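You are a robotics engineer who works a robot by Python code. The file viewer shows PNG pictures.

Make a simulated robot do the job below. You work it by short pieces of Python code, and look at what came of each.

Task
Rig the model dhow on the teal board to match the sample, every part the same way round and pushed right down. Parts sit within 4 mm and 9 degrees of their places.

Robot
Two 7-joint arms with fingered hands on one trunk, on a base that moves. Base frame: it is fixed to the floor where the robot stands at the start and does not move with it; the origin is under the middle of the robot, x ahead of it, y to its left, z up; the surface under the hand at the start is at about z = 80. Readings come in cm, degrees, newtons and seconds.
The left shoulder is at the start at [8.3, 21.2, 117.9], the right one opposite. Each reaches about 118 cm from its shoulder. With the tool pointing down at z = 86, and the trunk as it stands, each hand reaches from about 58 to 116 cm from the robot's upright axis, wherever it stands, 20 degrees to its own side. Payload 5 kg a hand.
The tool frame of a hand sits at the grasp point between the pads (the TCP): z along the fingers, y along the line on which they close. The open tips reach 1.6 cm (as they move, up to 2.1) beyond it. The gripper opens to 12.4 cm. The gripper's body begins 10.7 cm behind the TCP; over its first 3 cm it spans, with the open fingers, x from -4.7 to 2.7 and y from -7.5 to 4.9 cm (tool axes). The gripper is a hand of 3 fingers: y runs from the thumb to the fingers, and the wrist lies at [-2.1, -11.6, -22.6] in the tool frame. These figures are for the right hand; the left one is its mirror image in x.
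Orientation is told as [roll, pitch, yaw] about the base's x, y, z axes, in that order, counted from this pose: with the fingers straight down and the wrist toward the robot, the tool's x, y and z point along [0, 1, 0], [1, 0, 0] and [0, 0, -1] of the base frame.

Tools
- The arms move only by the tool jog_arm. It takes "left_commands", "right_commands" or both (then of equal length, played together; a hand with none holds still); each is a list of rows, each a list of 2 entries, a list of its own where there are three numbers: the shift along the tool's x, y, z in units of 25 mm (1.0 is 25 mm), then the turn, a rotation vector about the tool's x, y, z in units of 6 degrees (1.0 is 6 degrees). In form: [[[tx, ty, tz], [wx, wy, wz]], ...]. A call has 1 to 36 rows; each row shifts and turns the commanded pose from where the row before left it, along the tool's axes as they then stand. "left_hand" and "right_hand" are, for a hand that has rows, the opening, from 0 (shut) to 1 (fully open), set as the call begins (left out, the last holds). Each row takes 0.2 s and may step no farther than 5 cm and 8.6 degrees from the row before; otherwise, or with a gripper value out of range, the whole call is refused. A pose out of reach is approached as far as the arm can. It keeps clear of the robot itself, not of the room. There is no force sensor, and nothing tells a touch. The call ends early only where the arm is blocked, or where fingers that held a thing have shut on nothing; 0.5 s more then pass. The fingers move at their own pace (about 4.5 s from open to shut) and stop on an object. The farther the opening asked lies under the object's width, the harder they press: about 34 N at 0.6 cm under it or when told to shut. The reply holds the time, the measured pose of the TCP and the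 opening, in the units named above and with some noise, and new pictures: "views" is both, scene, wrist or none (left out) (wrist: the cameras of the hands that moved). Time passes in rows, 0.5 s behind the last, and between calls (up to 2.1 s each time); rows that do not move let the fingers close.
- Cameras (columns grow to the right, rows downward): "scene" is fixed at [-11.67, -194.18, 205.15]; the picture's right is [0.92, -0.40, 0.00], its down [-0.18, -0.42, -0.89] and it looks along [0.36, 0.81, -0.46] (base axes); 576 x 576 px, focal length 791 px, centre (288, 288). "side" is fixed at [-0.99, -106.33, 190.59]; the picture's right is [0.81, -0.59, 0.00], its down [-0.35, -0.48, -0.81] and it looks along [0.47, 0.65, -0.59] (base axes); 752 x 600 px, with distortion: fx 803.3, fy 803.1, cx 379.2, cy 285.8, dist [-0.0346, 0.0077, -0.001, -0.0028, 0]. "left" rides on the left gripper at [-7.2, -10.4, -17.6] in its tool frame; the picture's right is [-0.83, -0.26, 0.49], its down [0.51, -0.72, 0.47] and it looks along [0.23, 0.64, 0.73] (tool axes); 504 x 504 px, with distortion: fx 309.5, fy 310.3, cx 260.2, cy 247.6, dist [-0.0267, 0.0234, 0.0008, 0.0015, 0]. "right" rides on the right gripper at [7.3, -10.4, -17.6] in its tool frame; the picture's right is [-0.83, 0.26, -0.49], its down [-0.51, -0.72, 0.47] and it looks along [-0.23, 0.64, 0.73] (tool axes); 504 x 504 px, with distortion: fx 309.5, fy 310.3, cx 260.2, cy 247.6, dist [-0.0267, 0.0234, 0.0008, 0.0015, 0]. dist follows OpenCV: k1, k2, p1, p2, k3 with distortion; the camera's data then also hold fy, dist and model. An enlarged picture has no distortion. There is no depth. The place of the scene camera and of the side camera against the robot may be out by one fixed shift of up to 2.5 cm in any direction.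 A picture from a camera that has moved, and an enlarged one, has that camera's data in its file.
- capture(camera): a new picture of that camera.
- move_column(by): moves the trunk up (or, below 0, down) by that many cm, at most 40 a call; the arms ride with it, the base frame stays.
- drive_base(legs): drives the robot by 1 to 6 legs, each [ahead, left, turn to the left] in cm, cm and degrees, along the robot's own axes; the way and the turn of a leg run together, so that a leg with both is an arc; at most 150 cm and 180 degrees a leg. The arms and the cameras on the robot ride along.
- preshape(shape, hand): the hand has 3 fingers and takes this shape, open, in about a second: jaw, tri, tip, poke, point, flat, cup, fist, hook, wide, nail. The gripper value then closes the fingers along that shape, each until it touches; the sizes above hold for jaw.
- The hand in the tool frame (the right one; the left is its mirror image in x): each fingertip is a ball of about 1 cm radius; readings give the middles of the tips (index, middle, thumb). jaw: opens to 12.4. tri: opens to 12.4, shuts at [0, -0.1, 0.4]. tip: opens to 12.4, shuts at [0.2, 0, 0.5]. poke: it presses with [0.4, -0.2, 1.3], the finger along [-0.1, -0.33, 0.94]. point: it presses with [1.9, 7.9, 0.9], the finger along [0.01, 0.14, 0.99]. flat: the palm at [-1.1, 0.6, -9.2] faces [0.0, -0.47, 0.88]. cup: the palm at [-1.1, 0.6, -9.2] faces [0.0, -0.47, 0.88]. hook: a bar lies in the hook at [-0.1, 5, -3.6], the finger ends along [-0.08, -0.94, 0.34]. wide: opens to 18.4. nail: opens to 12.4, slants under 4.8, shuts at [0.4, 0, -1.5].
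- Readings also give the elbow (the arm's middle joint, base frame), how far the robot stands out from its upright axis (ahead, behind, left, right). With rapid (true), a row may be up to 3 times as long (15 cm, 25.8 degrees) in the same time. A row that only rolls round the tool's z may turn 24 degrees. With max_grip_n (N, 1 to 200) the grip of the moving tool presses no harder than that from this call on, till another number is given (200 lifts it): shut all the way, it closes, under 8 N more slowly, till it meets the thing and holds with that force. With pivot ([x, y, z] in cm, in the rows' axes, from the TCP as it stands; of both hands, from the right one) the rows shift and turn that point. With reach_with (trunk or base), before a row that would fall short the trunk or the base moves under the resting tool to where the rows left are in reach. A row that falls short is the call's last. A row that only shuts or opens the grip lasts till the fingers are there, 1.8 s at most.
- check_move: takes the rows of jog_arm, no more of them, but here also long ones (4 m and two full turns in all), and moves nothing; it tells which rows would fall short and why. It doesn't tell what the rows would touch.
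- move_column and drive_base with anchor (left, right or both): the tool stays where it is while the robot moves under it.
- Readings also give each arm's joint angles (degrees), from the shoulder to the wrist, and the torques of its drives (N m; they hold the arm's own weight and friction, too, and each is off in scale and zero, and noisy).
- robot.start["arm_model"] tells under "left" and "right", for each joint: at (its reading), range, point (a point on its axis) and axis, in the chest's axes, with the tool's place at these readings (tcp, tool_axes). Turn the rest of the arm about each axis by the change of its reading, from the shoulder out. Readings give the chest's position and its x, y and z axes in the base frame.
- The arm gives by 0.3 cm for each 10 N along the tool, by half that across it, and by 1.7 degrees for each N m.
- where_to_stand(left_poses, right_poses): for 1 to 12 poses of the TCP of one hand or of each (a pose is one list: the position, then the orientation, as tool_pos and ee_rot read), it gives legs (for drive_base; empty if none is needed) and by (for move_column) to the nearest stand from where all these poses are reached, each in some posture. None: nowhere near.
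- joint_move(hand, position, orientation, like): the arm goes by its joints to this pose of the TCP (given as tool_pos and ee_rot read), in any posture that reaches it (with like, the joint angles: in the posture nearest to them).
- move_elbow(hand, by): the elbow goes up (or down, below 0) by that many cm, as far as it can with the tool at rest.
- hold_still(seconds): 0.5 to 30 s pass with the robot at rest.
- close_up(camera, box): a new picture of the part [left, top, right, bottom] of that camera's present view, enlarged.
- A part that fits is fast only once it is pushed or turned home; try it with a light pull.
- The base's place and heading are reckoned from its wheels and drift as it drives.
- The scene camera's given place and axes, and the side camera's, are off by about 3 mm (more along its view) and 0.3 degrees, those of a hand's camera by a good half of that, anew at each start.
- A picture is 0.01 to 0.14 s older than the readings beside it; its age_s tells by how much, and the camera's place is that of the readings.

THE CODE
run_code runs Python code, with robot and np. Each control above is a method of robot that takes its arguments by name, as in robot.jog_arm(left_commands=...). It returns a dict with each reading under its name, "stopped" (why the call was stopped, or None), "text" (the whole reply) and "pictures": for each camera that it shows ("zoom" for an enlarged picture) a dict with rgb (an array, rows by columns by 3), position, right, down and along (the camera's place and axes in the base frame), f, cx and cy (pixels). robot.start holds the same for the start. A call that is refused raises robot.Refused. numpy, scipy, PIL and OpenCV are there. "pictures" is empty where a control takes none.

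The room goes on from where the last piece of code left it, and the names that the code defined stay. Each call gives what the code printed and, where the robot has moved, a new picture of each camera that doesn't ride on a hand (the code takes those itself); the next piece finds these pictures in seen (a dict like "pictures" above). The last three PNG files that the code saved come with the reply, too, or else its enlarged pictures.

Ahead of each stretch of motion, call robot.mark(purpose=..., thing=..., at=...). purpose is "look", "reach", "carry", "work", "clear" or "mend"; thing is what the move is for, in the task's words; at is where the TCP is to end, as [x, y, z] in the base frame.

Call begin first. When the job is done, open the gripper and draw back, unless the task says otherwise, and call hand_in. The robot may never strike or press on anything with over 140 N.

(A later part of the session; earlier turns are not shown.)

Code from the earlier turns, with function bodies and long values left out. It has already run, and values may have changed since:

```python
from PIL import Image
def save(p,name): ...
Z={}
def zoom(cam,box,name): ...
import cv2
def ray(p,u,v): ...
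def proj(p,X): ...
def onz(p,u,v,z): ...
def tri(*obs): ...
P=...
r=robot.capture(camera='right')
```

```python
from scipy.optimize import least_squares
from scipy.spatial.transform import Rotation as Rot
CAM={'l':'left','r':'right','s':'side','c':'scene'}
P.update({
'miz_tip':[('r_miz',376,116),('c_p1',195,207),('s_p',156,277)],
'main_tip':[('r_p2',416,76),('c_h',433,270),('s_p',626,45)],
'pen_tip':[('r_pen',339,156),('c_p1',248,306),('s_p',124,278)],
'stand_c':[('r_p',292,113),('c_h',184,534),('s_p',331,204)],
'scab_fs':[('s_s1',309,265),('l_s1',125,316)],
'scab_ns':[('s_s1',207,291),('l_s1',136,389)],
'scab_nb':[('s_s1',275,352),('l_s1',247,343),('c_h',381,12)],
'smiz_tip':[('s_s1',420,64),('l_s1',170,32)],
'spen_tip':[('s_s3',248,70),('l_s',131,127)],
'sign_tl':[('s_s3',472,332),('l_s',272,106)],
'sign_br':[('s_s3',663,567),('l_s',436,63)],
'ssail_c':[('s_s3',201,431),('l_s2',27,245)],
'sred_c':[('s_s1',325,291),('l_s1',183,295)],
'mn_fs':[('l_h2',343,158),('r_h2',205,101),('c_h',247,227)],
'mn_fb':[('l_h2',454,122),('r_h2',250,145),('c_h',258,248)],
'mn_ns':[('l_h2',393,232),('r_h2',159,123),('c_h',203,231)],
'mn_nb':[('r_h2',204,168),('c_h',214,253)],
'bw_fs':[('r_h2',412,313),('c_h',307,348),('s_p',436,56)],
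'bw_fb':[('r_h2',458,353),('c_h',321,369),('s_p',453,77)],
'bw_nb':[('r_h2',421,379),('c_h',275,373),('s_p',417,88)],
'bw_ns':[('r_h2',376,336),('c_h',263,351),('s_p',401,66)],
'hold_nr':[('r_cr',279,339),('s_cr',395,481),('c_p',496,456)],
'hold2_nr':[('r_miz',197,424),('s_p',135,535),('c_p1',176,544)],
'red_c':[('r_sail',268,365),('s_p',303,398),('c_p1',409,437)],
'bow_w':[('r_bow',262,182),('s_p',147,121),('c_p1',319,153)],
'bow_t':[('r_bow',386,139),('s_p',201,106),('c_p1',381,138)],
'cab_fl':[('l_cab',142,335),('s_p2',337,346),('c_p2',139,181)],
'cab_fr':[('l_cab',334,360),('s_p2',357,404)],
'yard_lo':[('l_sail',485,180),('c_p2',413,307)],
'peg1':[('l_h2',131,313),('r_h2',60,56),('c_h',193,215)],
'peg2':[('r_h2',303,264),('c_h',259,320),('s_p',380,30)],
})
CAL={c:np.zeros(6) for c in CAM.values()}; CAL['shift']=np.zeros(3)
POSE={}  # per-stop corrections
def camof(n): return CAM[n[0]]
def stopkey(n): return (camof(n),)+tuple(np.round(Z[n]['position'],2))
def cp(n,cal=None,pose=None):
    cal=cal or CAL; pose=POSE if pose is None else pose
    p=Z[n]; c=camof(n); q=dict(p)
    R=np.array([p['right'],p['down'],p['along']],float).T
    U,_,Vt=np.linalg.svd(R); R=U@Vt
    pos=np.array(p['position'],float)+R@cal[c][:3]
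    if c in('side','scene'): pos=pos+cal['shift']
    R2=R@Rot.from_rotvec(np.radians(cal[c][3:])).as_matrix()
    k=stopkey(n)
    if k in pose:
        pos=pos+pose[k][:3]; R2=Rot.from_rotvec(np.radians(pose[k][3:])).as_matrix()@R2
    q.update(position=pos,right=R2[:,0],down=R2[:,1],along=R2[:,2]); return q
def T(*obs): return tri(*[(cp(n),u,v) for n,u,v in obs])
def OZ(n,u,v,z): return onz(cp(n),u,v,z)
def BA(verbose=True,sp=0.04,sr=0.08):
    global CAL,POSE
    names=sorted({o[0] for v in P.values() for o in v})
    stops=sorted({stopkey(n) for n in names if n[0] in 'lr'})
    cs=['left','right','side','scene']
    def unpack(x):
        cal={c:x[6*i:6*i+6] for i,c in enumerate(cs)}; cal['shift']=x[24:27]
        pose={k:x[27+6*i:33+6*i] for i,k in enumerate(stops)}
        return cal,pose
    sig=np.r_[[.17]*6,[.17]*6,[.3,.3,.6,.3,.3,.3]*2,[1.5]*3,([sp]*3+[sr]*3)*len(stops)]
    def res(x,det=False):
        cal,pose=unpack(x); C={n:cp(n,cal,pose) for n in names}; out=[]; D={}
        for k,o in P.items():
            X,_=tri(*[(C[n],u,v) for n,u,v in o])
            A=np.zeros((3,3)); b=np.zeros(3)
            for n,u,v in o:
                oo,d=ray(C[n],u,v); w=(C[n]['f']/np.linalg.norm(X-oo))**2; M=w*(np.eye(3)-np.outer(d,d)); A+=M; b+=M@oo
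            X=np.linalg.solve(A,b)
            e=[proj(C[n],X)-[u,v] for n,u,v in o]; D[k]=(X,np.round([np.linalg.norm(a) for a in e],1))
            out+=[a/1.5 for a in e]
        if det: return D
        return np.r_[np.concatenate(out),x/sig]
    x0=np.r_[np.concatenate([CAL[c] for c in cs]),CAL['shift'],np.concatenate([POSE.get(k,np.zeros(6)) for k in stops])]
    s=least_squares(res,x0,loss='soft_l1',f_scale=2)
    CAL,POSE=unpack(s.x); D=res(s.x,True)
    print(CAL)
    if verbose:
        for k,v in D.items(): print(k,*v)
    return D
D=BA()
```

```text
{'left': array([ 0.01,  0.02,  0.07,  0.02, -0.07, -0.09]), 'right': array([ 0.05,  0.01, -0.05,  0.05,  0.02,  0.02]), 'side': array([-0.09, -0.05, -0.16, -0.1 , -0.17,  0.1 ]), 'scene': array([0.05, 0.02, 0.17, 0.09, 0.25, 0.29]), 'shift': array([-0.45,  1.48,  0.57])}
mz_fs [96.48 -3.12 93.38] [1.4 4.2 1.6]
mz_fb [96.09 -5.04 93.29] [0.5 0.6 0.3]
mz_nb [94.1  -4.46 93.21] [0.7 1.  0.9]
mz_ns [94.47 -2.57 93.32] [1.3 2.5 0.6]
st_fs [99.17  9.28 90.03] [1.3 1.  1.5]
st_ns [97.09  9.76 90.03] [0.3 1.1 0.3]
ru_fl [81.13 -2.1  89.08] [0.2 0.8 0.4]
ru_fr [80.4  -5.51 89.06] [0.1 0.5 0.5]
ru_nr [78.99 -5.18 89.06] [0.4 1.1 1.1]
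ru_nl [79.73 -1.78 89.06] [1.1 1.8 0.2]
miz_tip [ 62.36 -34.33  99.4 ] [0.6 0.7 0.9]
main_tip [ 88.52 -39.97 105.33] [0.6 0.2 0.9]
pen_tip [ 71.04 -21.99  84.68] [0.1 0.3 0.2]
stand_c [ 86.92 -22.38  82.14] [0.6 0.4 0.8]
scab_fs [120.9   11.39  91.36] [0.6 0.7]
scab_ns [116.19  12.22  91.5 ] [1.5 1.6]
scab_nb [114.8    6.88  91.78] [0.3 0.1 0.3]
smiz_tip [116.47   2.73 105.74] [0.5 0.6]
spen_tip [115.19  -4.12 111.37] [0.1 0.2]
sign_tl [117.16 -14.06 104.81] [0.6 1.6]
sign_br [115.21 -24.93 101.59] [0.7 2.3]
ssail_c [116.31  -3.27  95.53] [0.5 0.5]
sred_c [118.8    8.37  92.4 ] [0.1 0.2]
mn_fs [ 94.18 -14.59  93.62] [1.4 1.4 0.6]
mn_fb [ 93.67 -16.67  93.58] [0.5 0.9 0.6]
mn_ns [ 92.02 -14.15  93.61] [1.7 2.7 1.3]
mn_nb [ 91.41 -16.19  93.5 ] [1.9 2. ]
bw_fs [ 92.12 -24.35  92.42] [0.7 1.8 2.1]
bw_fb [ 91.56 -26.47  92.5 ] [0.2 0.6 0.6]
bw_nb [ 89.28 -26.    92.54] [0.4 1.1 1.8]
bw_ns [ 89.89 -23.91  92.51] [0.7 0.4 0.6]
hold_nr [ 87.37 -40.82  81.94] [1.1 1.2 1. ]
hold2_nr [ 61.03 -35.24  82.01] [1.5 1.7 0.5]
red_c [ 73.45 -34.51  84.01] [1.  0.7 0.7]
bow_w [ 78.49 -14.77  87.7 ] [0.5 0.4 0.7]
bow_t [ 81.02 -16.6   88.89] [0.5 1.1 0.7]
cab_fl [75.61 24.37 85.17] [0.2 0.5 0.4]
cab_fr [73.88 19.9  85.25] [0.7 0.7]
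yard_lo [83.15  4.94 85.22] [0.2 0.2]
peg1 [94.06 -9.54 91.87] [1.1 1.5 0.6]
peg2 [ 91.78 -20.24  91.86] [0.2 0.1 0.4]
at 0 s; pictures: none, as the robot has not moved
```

```python
HY=-12.07
def Rz(a): return Rot.from_euler('z',a,degrees=True).as_matrix()
H0=np.array([92.82,-15.40,0])
def hull(X): return Rz(-HY)@(np.array(X)-H0)
def show(name,*o):
    X,e=T(*o); print(name,X,e,'hull',hull(X)); return X
for k in ['mz_fs','mz_fb','mz_nb','mz_ns','mn_fs','mn_fb','mn_nb','mn_ns','bw_fs','bw_fb','bw_nb','bw_ns','st_fs','st_ns','peg1','peg2']: print(k,hull(D[k][0]))
show('plinth top fs',('l_h1',146,238),('r_h1',240,151))
show('plinth top fb',('l_h1',266,199),('r_h1',332,231))
show('plinth bot nb',('l_h1',305,302),('r_h1',246,287),('c_h',105,156))
show('plinth bot ns',('l_h1',178,345),('r_h1',141,201))
show('mz bot nb',('l_h1',477,230),('r_h1',397,393),('c_h',145,203))
show('mn bot ns',('l_h2',387,311),('r_h2',143,199))
show('st inner ns',('l_h1',41,356),('r_h1',56,95))
show('st inner fs',('l_h1',34,321),('r_h1',96,88))
show('st inner nb',('l_h1',78,344),('r_h1',87,124))
show('st inner fb',('l_h1',70,309),('r_h1',127,117))
print('--- parts')
show('crate bot near',('r_cr',162,357),('s_cr',245,462))
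show('crate bot left',('r_cr',87,350),('s_cr',164,438))
show('crate top a',('r_cr',106,240),('s_cr',192,323))
show('crate top b',('r_cr',183,249),('s_cr',277,345))
show('red yard lo',('r_sail',46,171),('s_p',215,274),('c_p1',352,313))
show('red yard hi',('r_sail',391,256),('s_p',326,282),('c_p1',419,271))
show('red sleeve far',('r_sail',188,145),('s_p',279,255))
show('pen top a',('r_pen',182,219),('c_p1',162,293))
show('pen top b',('r_pen',125,260),('c_p1',130,296))
show('pen top c',('r_pen',180,303),('c_p1',136,317))
show('pen top d',('r_pen',236,260),('c_p1',169,314))
show('pen cap bot',('r_pen',176,343),('c_p1',136,354))
show('pen hold bot',('r_pen',176,360),('c_p1',137,375))
show('white sleeve a',('l_sail',163,234),('c_p2',364,172))
show('white sleeve b',('l_sail',210,224),('c_p2',372,184))
show('white sleeve c',('l_sail',219,279),('c_p2',343,187))
show('white sleeve d',('l_sail',172,289),('c_p2',336,174))
```

```text
mz_fs [ 1.01 12.78 93.38]
mz_fb [ 1.03 10.81 93.29]
mz_nb [-1.04 10.97 93.21]
mz_ns [-1.07 12.9  93.32]
mn_fs [ 1.16  1.07 93.62]
mn_fb [ 1.1  -1.07 93.58]
mn_nb [-1.21 -1.07 93.5 ]
mn_ns [-1.05  1.06 93.61]
bw_fs [ 1.18 -8.9  92.42]
bw_fb [  1.09 -11.09  92.5 ]
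bw_nb [ -1.25 -11.1   92.54]
bw_ns [-1.09 -8.93 92.51]
st_fs [ 1.05 25.46 90.03]
st_ns [-1.09 25.5  90.03]
peg1 [-0.01  5.99 91.87]
peg2 [-0.01 -4.95 91.86]
plinth top fs [98.79  4.17 91.18] [0.08, 0.08] hull [ 1.75 20.38 91.18]
plinth top fb [97.76  0.24 91.38] [0.04, 0.04] hull [ 1.56 16.32 91.38]
plinth bot nb [94.59  0.91 90.05] [0.03, 0.03, 0.06] hull [-1.68 16.32 90.05]
plinth bot ns [95.39  5.05 89.91] [0.04, 0.04] hull [-1.76 20.54 89.91]
mz bot nb [94.04 -4.58 90.12] [0.05, 0.06, 0.02] hull [-1.07 10.84 90.12]
mn bot ns [ 92.07 -14.18  90.03] [0.02, 0.02] hull [-0.99  1.03 90.03]
st inner ns [97.35  9.29 90.04] [0.04, 0.04] hull [-0.73 25.09 90.04]
st inner fs [98.64  8.95 90.15] [0.07, 0.07] hull [ 0.6  25.03 90.15]
st inner nb [97.05  7.99 90.03] [0.01, 0.01] hull [-0.76 23.76 90.03]
st inner fb [98.37  7.67 90.1 ] [0.03, 0.03] hull [ 0.6  23.72 90.1 ]
--- parts
crate bot near [ 84.12 -37.49  81.97] [0.01, 0.01] hull [ -3.89 -23.42  81.97]
crate bot left [ 82.85 -35.22  81.92] [0.02, 0.02] hull [ -5.6  -21.46  81.92]
crate top a [ 85.   -33.88  84.67] [0.04, 0.04] hull [ -3.79 -19.71  84.67]
crate top b [ 86.38 -36.19  84.7 ] [0.0, 0.0] hull [ -1.95 -21.68  84.7 ]
red yard lo [ 75.25 -25.03  84.96] [0.04, 0.01, 0.03] hull [-15.16 -13.09  84.96]
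red yard hi [ 73.09 -35.6   93.91] [0.04, 0.02, 0.05] hull [-15.07 -23.88  93.91]
red sleeve far [ 76.62 -28.58  88.44] [0.02, 0.02] hull [-13.09 -16.28  88.44]
pen top a [ 67.17 -20.32  85.48] [0.0, 0.0] hull [-24.06 -10.18  85.48]
pen top b [ 65.59 -19.99  85.52] [0.01, 0.01] hull [-25.67 -10.18  85.52]
pen top c [ 65.29 -21.5   85.3 ] [0.05, 0.05] hull [-25.65 -11.72  85.3 ]
pen top d [ 66.91 -21.83  85.24] [0.05, 0.05] hull [-23.99 -11.71  85.24]
pen cap bot [ 65.22 -21.57  83.19] [0.01, 0.01] hull [-25.7  -11.8   83.19]
pen hold bot [ 65.29 -21.56  81.95] [0.02, 0.02] hull [-25.64 -11.78  81.95]
white sleeve a [84.81 14.59 88.36] [0.03, 0.03] hull [-14.11  27.65  88.36]
white sleeve b [84.5  12.99 88.44] [0.0, 0.0] hull [-14.07  26.02  88.44]
white sleeve c [82.97 13.41 88.39] [0.01, 0.01] hull [-15.66  26.12  88.39]
white sleeve d [83.26 14.95 88.39] [0.02, 0.02] hull [-15.7   27.68  88.39]
at 0 s; pictures: none, as the robot has not moved
```

```python
Z['c_0']=robot.start['pictures']['scene']; Z['s_0']=robot.start['pictures']['side']
Z['l_0']=robot.capture(camera='left')['pictures']['left']; Z['r_0']=robot.capture(camera='right')['pictures']['right']
for n,u,v,z in [('c_0',150,481,0),('c_0',288,461,0),('s_0',200,512,0),('s_0',270,495,0),('s_p2',105,357,80),('s_p2',440,269,80),('l_0',240,205,80),('l_0',500,83,80),('s_0',740,395,80),('s_0',620,285,80),('s_p2',167,378,82),('c_p',141,537,82),('l_p',20,51,82),('r_p2',333,320,82),('r_0',0,320,80),('r_0',240,500,80)]:
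    X=OZ(n,u,v,z); print(n,u,v,X,hull(X))
print('barrel',OZ('l_bar',155,226,85.0))
for n,u,v in [('s_p2',221,362),('s_p2',337,346),('s_p2',357,404),('s_p2',238,421),('l_cab',142,335),('l_cab',334,360)]: print('cab',OZ(n,u,v,85.3))
def W(hx,hy,z=0): return H0+Rz(HY)@np.array([hx,hy,z],float)
def box(c,sx,sy,z0,z1):
    pts=np.array([[c[0]+a*sx/2,c[1]+b*sy/2,z] for z in(z0,z1) for a,b in[(-1,-1),(1,-1),(1,1),(-1,1)]])
    E=[(i,(i+1)%4) for i in range(4)]+[(4+i,4+(i+1)%4) for i in range(4)]+[(i,i+4) for i in range(4)]
    return [pts[list(e)] for e in E]
def place(edges,pos,R): 
    if np.isscalar(R): R=Rz(R)
    return [e@R.T+np.array(pos) for e in edges]
def overlay(n,edges,out=None,s=2,crop=None,col=(0,255,0)):
    q=cp(n); im=cv2.resize(np.asarray(q['rgb']).astype(np.uint8),None,fx=s,fy=s,interpolation=cv2.INTER_CUBIC)
    im=(255*(im/255.)**0.7).astype(np.uint8)
    for e in edges:
        if ((e-q['position'])@q['along']).min()<1: continue
        a,b=(proj(q,e)+0.5)*s-0.5
        cv2.line(im,tuple(int(x) for x in np.round(a*16)),tuple(int(x) for x in np.round(b*16)),col,1,cv2.LINE_AA,4)
    if crop: im=im[crop[1]*s:crop[3]*s,crop[0]*s:crop[2]*s]
    Image.fromarray(im).save(out or 'o_'+n+'.png')
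DK=90.03
HULL=box((0,0),2.25,2.25,DK,93.55)+box((0,11.87),2.05,2.05,DK,93.3)+box((0,-10),2.25,2.25,DK,92.5)+box((0,6),1,1,DK,91.6)+box((0,-4.95),1,1,DK,91.6)+box((0,18.4),3.4,4.2,DK,91.05)+box((0,24.4),2.1,2.1,88,90.05)
HW=place(HULL,H0,HY)
overlay('r_h2',HW); overlay('l_h1',HW); overlay('c_h',HW)
```

```text
c_0 150 481 [36.06 46.94  0.  ] [-68.54  49.09   0.  ]
c_0 288 461 [89.55 35.88  0.  ] [-13.92  49.47   0.  ]
s_0 200 512 [42.74 45.99  0.  ] [-61.81  49.56   0.  ]
s_0 270 495 [62.33 39.43  0.  ] [-41.28  47.24   0.  ]
s_p2 105 357 [69.93 36.44 80.  ] [-33.22  45.91  80.  ]
s_p2 440 269 [87.05 33.19 80.  ] [-15.8   46.31  80.  ]
l_0 240 205 [139.    21.21  80.  ] [37.5  45.45 80.  ]
l_0 500 83 [125.74 -42.14  80.  ] [ 37.78 -19.27  80.  ]
s_0 740 395 [122.88 -54.58  80.  ] [ 37.59 -32.03  80.  ]
s_0 620 285 [132.21 -15.87  80.  ] [38.62  7.78 80.  ]
s_p2 167 378 [70.13 30.72 82.  ] [-31.83  40.36  82.  ]
c_p 141 537 [ 55.15 -39.06  82.  ] [-31.89 -31.01  82.  ]
l_p 20 51 [110.9   22.02  82.  ] [ 9.85 40.37 82.  ]
r_p2 333 320 [ 96.18 -47.25  82.  ] [  9.94 -30.44  82.  ]
r_0 0 320 [ 57.06 -17.57  80.  ] [-34.52  -9.6   80.  ]
r_0 240 500 [ 48.18 -59.17  80.  ] [-34.5  -52.14  80.  ]
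barrel [97.44 21.91 85.  ]
cab [70.59 26.25 85.3 ]
cab [75.54 24.2  85.3 ]
cab [73.83 19.87 85.3 ]
cab [68.84 21.93 85.3 ]
cab [75.6  24.32 85.3 ]
cab [73.89 19.88 85.3 ]
at 0 s; pictures: o_r_h2.png, o_l_h1.png, o_c_h.png
```

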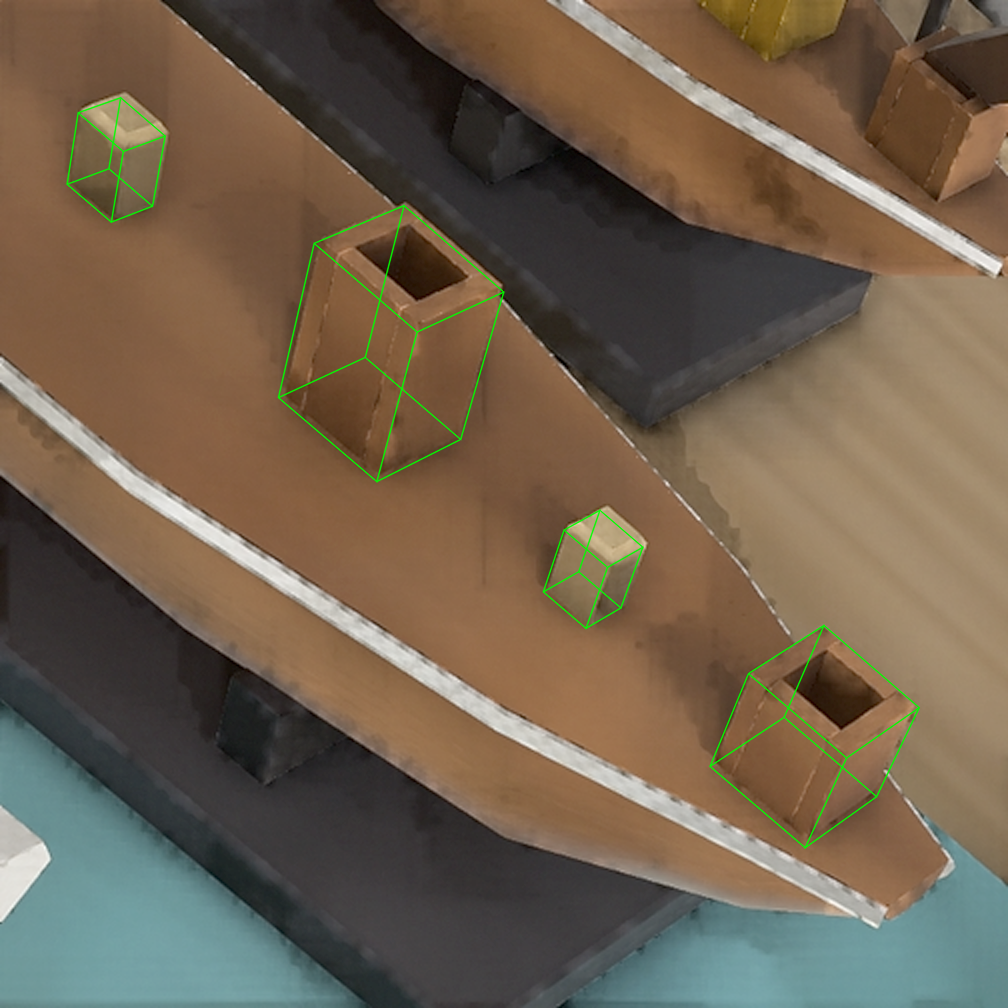

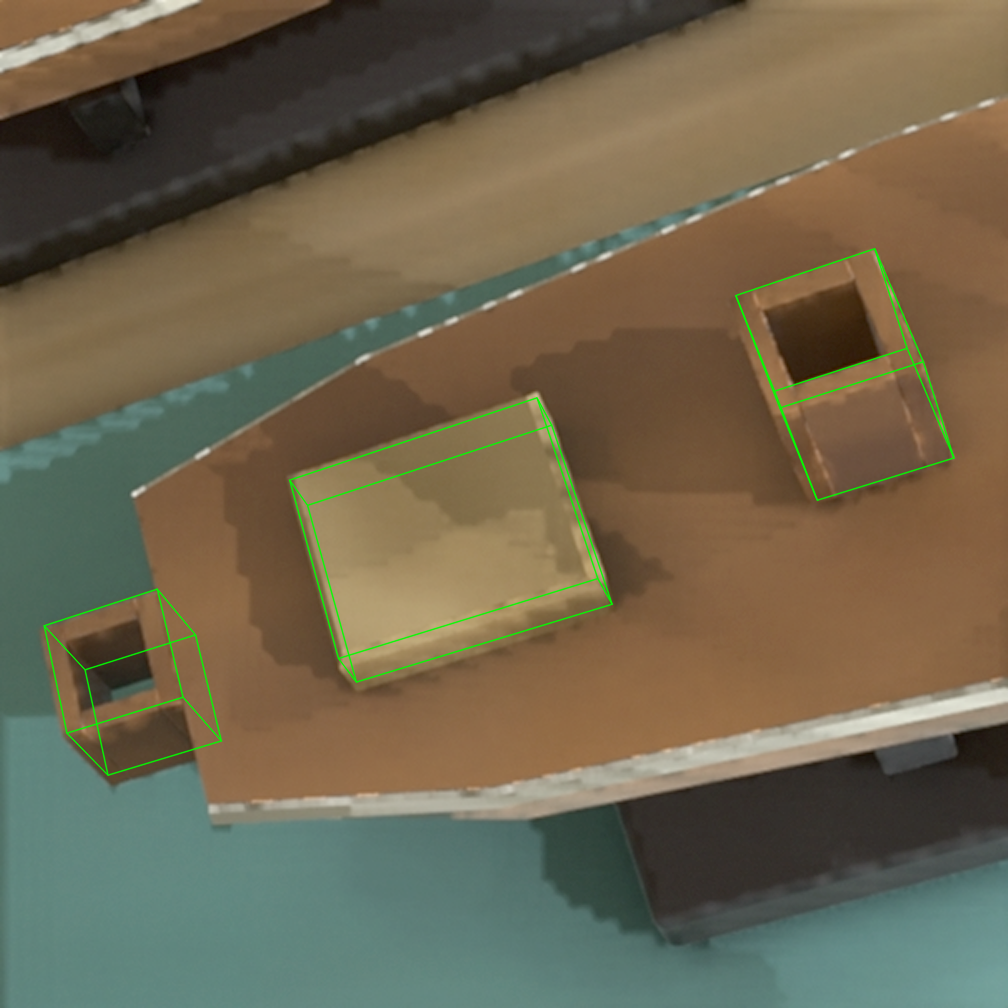

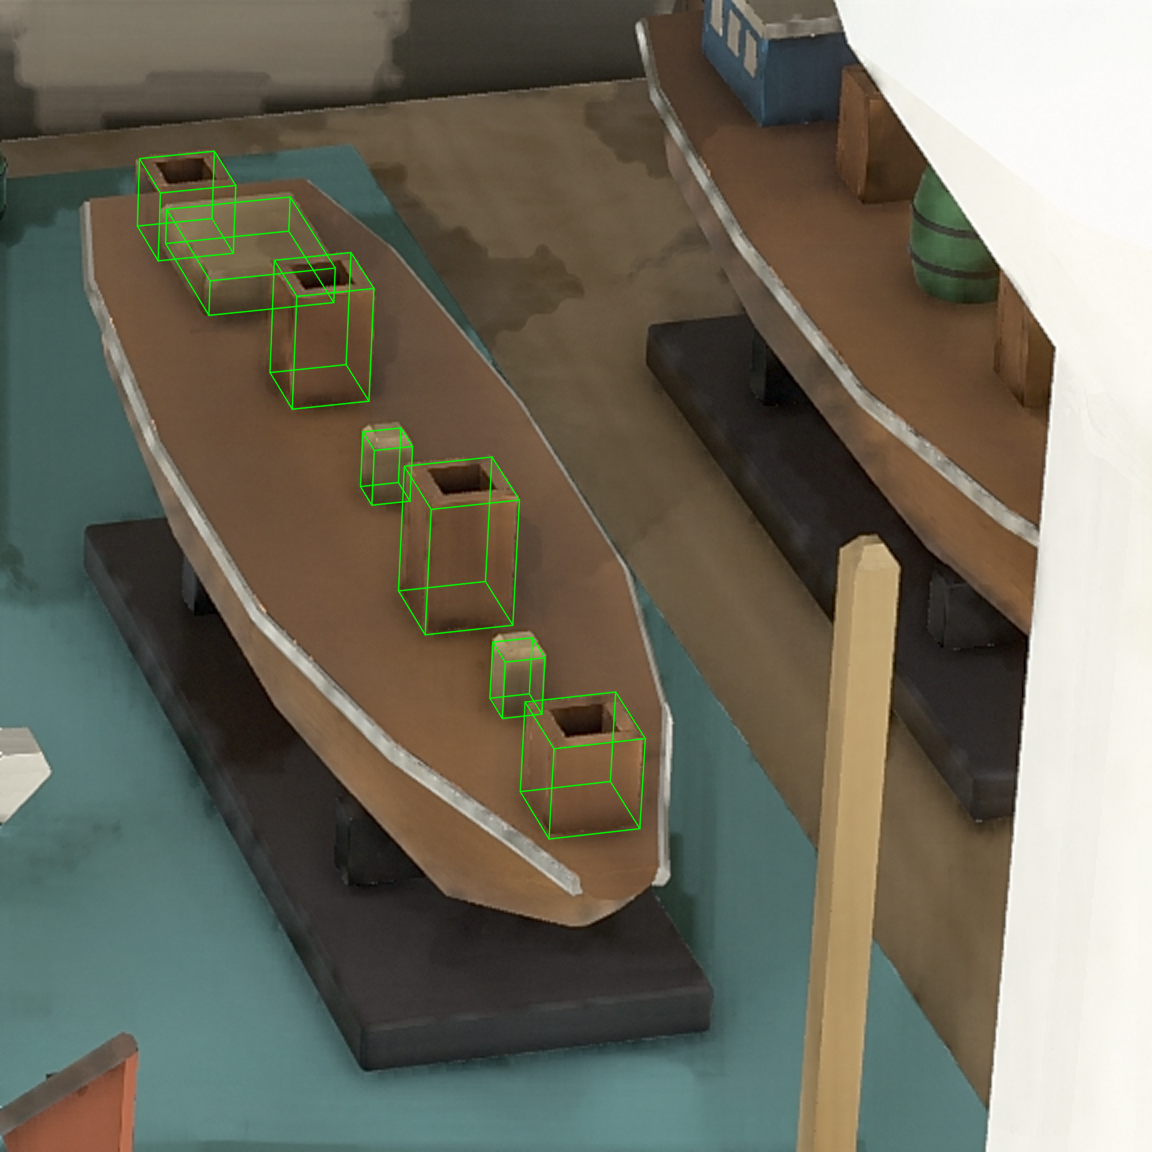

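```python
def poly(*pts,closed=True):
    pts=np.array(pts,float); n=len(pts)
    return [pts[[i,(i+1)%n]] for i in range(n if closed else n-1)]
def ring(r,z,n=16): return poly(*[(r*np.cos(a),r*np.sin(a),z) for a in np.arange(n)*2*np.pi/n])
# part models, local frame = hull axes when fitted
M={}
M['mizzen']=box((0,0),1.2,1.2,0,3.8)+box((0,0),1.0,1.0,3.8,16.8)+box((0,0),.4,.4,17.4,17.4)
M['main']=box((0,0),1.4,1.4,0,7.0)+box((0,0),1.2,1.2,7.0,22.7)+box((0,0),.5,.5,23.3,23.3)
M['crate']=box((0,0),2.7,2.7,0,2.75)
M['cabin']=box((0,0),4.3,5.0,0,3.0)+box((0,0),4.75,5.4,3.0,3.35)
M['barrel']=ring(1.2,0)+ring(1.45,1.5)+ring(1.2,3.0)
M['pennant']=box((0,0),1.65,1.65,0,2.25)+poly((0,.83,2.25),(0,4.9,1.45),(0,.83,.4))
M['red']=box((0,0),1.5,1.5,0,4.5)+poly((1.25,-4.0,1.0),(1.25,6.8,9.95),(1.25,5.7,0.05))
M['white']=box((0,0),1.65,1.65,0,4.5)+poly((1.2,-9.0,1.25),(1.2,7.5,14.0),(1.2,5.8,0.4))
M['rudder']=box((0,1.1),1.45,3.5,0,1.6)+poly((0,1.3,0),(0,2.85,0),(0,4.4,-3.9),(0,4.4,-4.9),(0,1.3,-4.9))+box((0,0),1.2,1.2,-2,0)
def bs(t,h=0.7,ang=45):
    a=np.radians(ang); d=np.array([0,-np.sin(a),np.cos(a)]); n=np.array([0,np.cos(a),np.sin(a)]); c=np.array([0,0,2.3])+d*t
    return [c+np.array([sx*h,0,0])+sn*h*n for sx,sn in[(-1,-1),(1,-1),(1,1),(-1,1)]]
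M['bowsprit']=box((0,0),1.4,1.4,0,2.4)+poly(*bs(6.6))+poly(*bs(4.5))+[np.array([a,b]) for a,b in zip(bs(0),bs(6.6))]
GOAL={'mizzen':(0,11.87,DK),'main':(0,0,DK),'crate':(0,-4.95,DK),'cabin':(0,18.4,DK),'barrel':(0,6,DK),'pennant':(0,0,DK+21.5),'red':(0,11.87,DK+3.8),'white':(0,0,DK+7),'rudder':(0,24.4,90.05),'bowsprit':(0,-10,DK)}
show('bow hold bot',('r_bow',185,417),('c_p1',252,276))
show('bow hold top',('r_bow',253,336),('c_p1',295,238))
show('bow hold top2',('r_bow',120,326),('c_p1',243,222))
show('rud hold top',('r_rud',17,121),('l_rud',212,320),('c_p1',222,42))
show('rud head bot',('r_rud',206,198),('c_p1',273,74))
show('rud blade tip',('r_rud',247,346),('l_rud',457,230))
show('rud blade bot',('r_rud',229,374),('c_p1',262,169))
SRC={'mizzen':(np.array([62.36,-34.33,82.0]),HY),'main':(np.array([88.52,-39.97,82.0]),HY),'crate':(np.array([84.6,-35.7,82]),30.),'cabin':(np.array([72.2,23.1,82]),-22+90.),'barrel':(np.array([97.44,21.91,82]),HY),
'pennant':(W(-24.84,-10.95,83.2),HY-90),'red':(W(-13.85,-17.05,83.95),HY+180),'white':(W(-14.88,26.87,83.9),HY),'rudder':(W(*(hull([80.06,-3.64,0])[:2]+[0,1.1]),87.46),HY+180),'bowsprit':(W(-16.2,-2.9,82),HY+90)}
def srcE(): return sum([place(M[k],*SRC[k]) for k in SRC],[])
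SO=np.array([19.33,10.8,-2.0])
def sampE(): return sum([place(M[k],W(*(np.array(GOAL[k])+SO)),HY) for k in GOAL],[])+place(HULL,W(*SO),HY)
overlay('s_s1',sampE()); overlay('l_s',sampE()); overlay('c_p1',srcE())
```

```text
bow hold bot [ 74.35 -15.68  81.95] [0.01, 0.01] hull [-18.01  -4.13  81.95]
bow hold top [ 76.53 -16.08  83.87] [0.0, 0.0] hull [-15.79  -4.07  83.87]
bow hold top2 [ 74.85 -13.47  83.79] [0.01, 0.01] hull [-17.98  -1.88  83.79]
rud hold top [79.37 -1.34 87.12] [0.06, 0.04, 0.03] hull [-16.09  10.94  87.12]
rud head bot [80.43 -5.4  87.  ] [0.02, 0.02] hull [-14.2    7.18  87.  ]
rud blade tip [79.65 -7.   83.11] [0.04, 0.04] hull [-14.63   5.46  83.11]
rud blade bot [79.13 -6.82 82.24] [0.04, 0.04] hull [-15.19   5.52  82.24]
at 0 s; pictures: o_s_s1.png, o_l_s.png, o_c_p1.png
```

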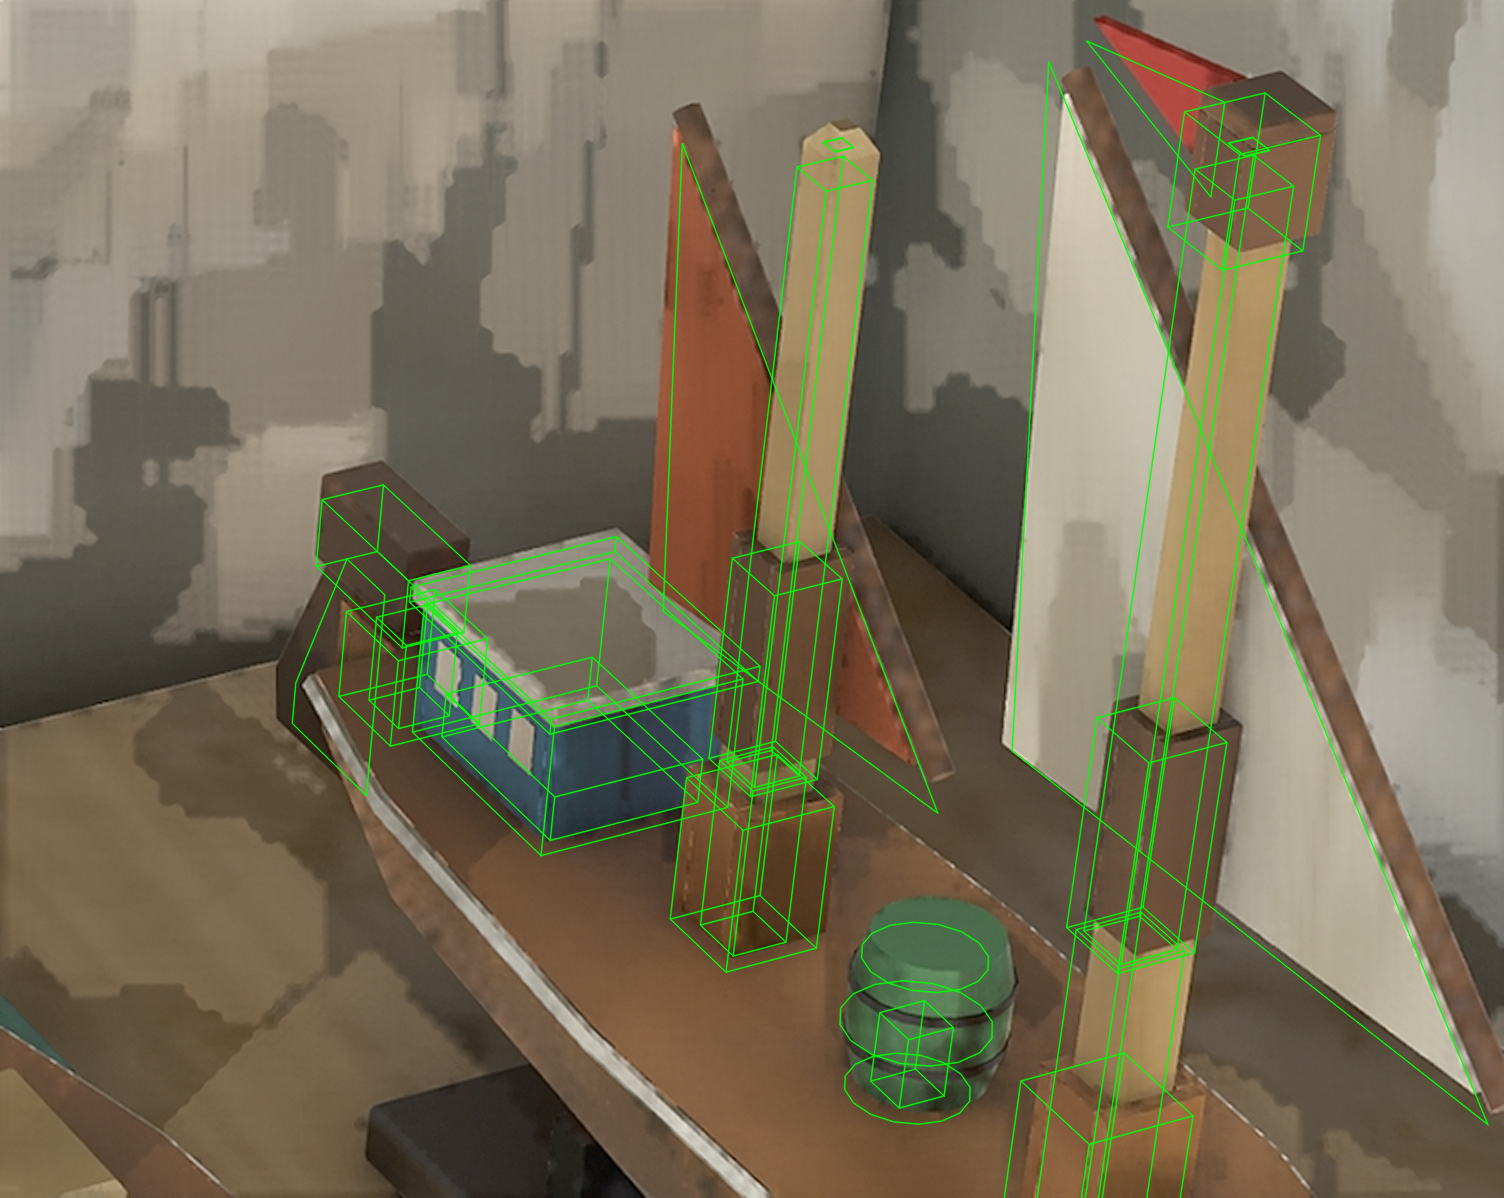

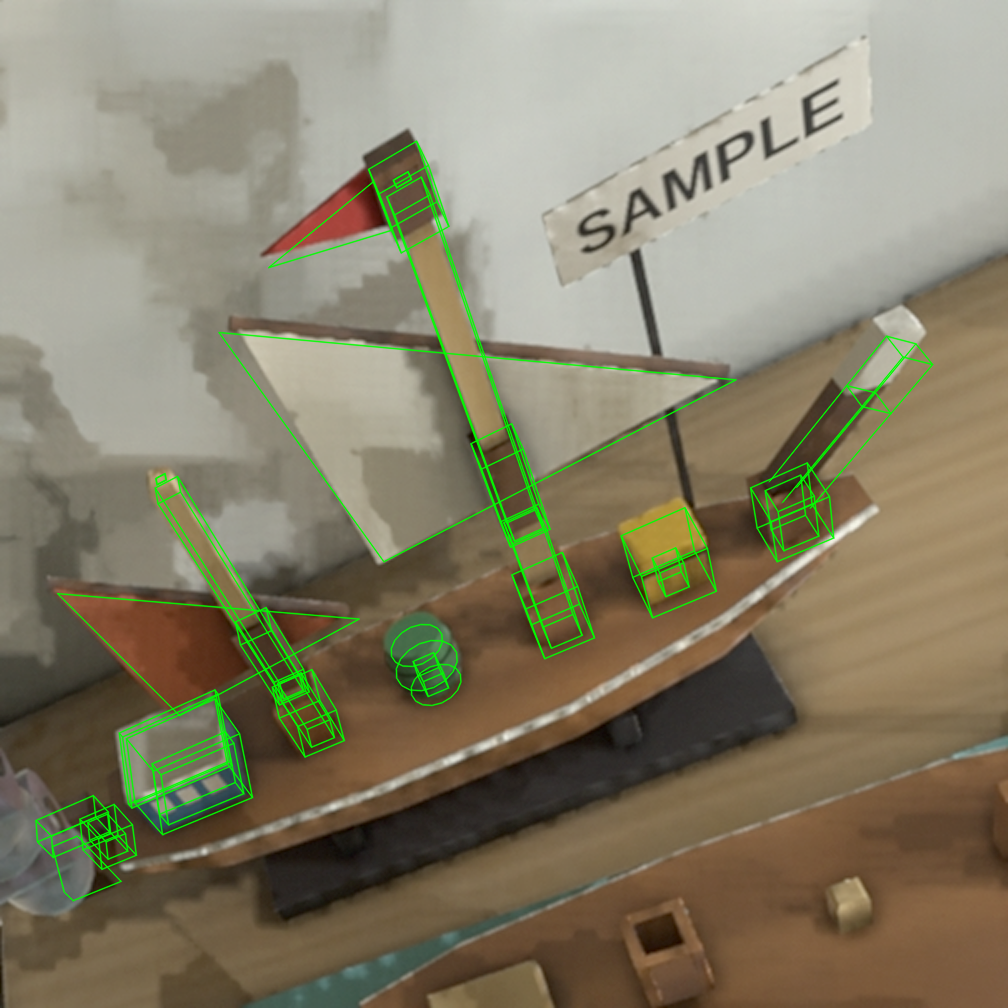

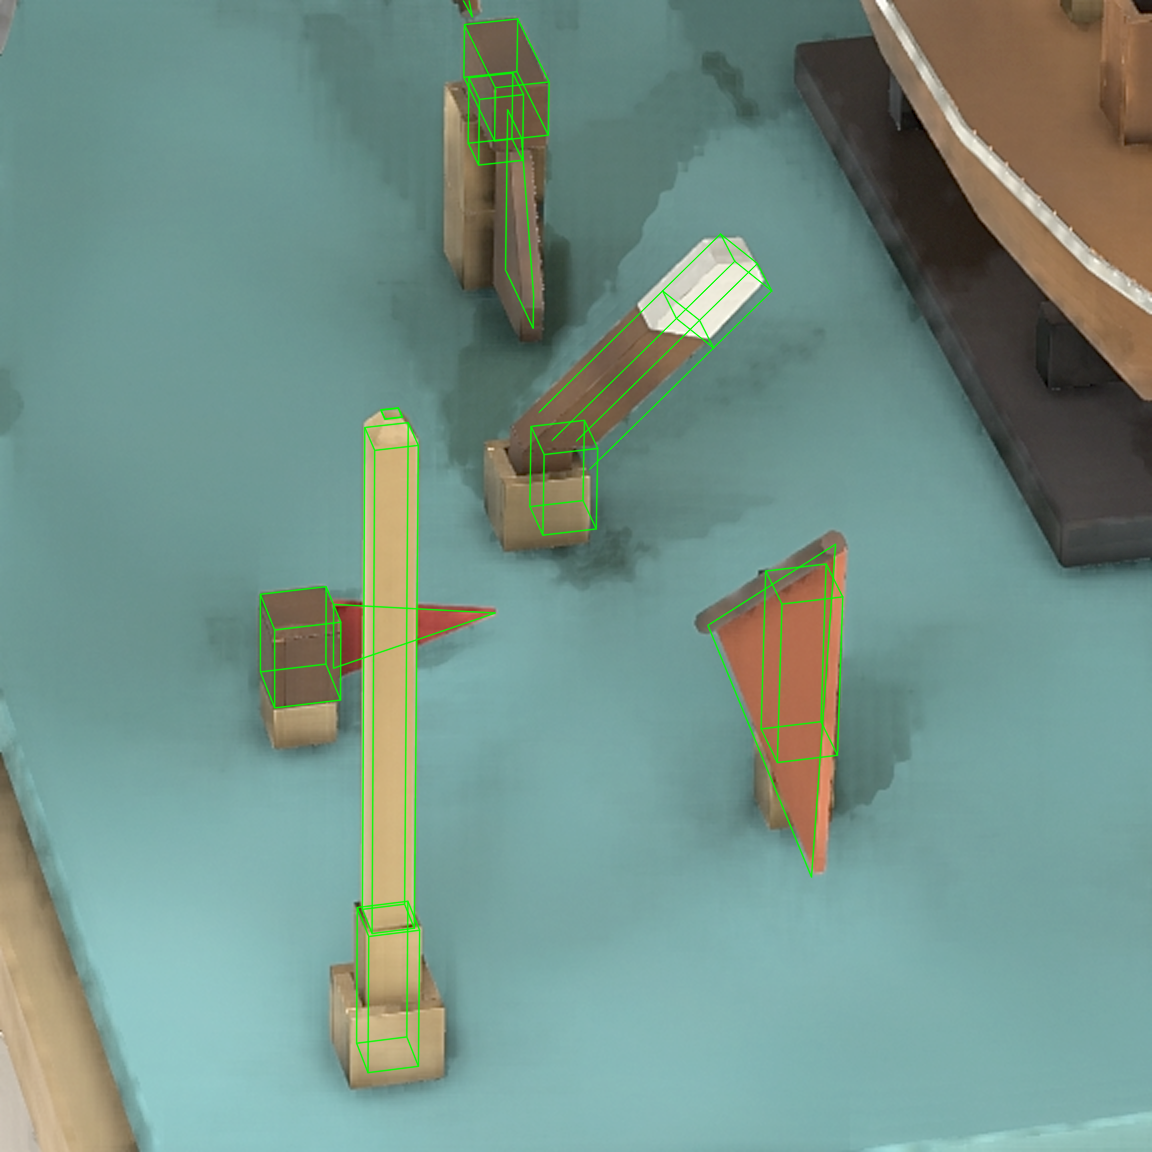

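```python
SO=np.array([19.45,10.7,-1.7])
SRC['bowsprit']=(W(-16.89,-3.0,82),HY+90)
M['rudder']=box((0,1.1),1.45,3.5,0,2.0)+poly((0,1.3,0),(0,2.85,0),(0,4.4,-4.0),(0,4.4,-4.85),(0,1.3,-4.85))+box((0,0),1.2,1.2,-2.2,0)
SRC['rudder']=(W(*(hull([80.06,-3.64,0])[:2]+[0,1.1]),87.06),HY+180)
M['bowsprit']=box((0,0),1.4,1.4,0,2.4)+poly(*bs(7.2))+poly(*bs(5.1))+[np.array([a,b]) for a,b in zip(bs(0),bs(7.2))]
AM=robot.start['arm_model']; S=dict(robot.start)
def chest(S): return np.array(S['chest position']),np.array(S['chest axes']).T
def fk(h,q,ch=None):
    m=AM[h]; cpos,cR=ch or chest(S)
    R=np.eye(3); t=np.zeros(3); pts=[]
    for i in range(7):
        p=np.array(m['point'][i]); a=np.array(m['axis'][i]); pts.append(R@p+t)
        Ri=cv2.Rodrigues(a/np.linalg.norm(a)*np.radians(q[i]-m['at'][i]))[0]
        t=R@(p-Ri@p)+t; R=R@Ri
    return cR@(R@np.array(m['tcp'])+t)+cpos, cR@R@np.array(m['tool_axes']).T, np.array(pts)@cR.T+cpos
R0=np.array([[0,1,0],[1,0,0],[0,0,-1.]]).T
def rpy2R(r): return Rot.from_euler('xyz',r,degrees=True).as_matrix()@R0
def R2rpy(R): return Rot.from_matrix(R@R0.T).as_euler('xyz',degrees=True)
for h in('left','right'):
    print(fk(h,S[h+'_joint angles']))
r=robot.check_move(left_commands=[[[5,5.8,10],[0,0,0]]]); print(r)
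overlay('s_s2',sampE()); overlay('s_p',srcE()); overlay('r_bow',srcE())
```

```text
(array([ 82.69,   9.11, 118.23]), array([[-0.,  1., -0.],
       [ 1.,  0., -0.],
       [-0., -0., -1.]]), array([[  8.23,  12.82, 117.89],
       [  8.23,  21.2 , 117.89],
       [ 21.3 ,  25.54, 113.85],
       [ 53.24,  33.83, 107.12],
       [ 61.26,  27.24, 117.36],
       [ 71.12,  11.25, 140.79],
       [ 74.43,  11.25, 136.4 ]]))
(array([ 56.91, -39.57, 114.56]), array([[ 0.,  1.,  0.],
       [ 1., -0.,  0.],
       [ 0.,  0., -1.]]), array([[  8.23, -12.77, 117.89],
       [  8.23, -21.14, 117.89],
       [  8.19, -35.33, 120.09],
       [ 11.39, -68.21, 126.61],
       [ 23.63, -61.53, 130.84],
       [ 45.31, -41.71, 137.1 ],
       [ 48.63, -41.71, 132.71]]))
{'stopped': None, 'text': 'every row is in reach\nleft fingertips at the last pose, as now bent (base frame): [[104.3, 20.7, 92.9], [104.3, 23.2, 92.8], [90.0, 21.6, 93.1]]', 'every row is in reach': '', 'left fingertips at the last pose, as now bent (base frame)': [[104.3, 20.7, 92.9], [104.3, 23.2, 92.8], [90.0, 21.6, 93.1]], 'pictures': {}}
at 0 s; pictures: scene, side, o_s_s2.png, o_s_p.png, o_r_bow.png
```

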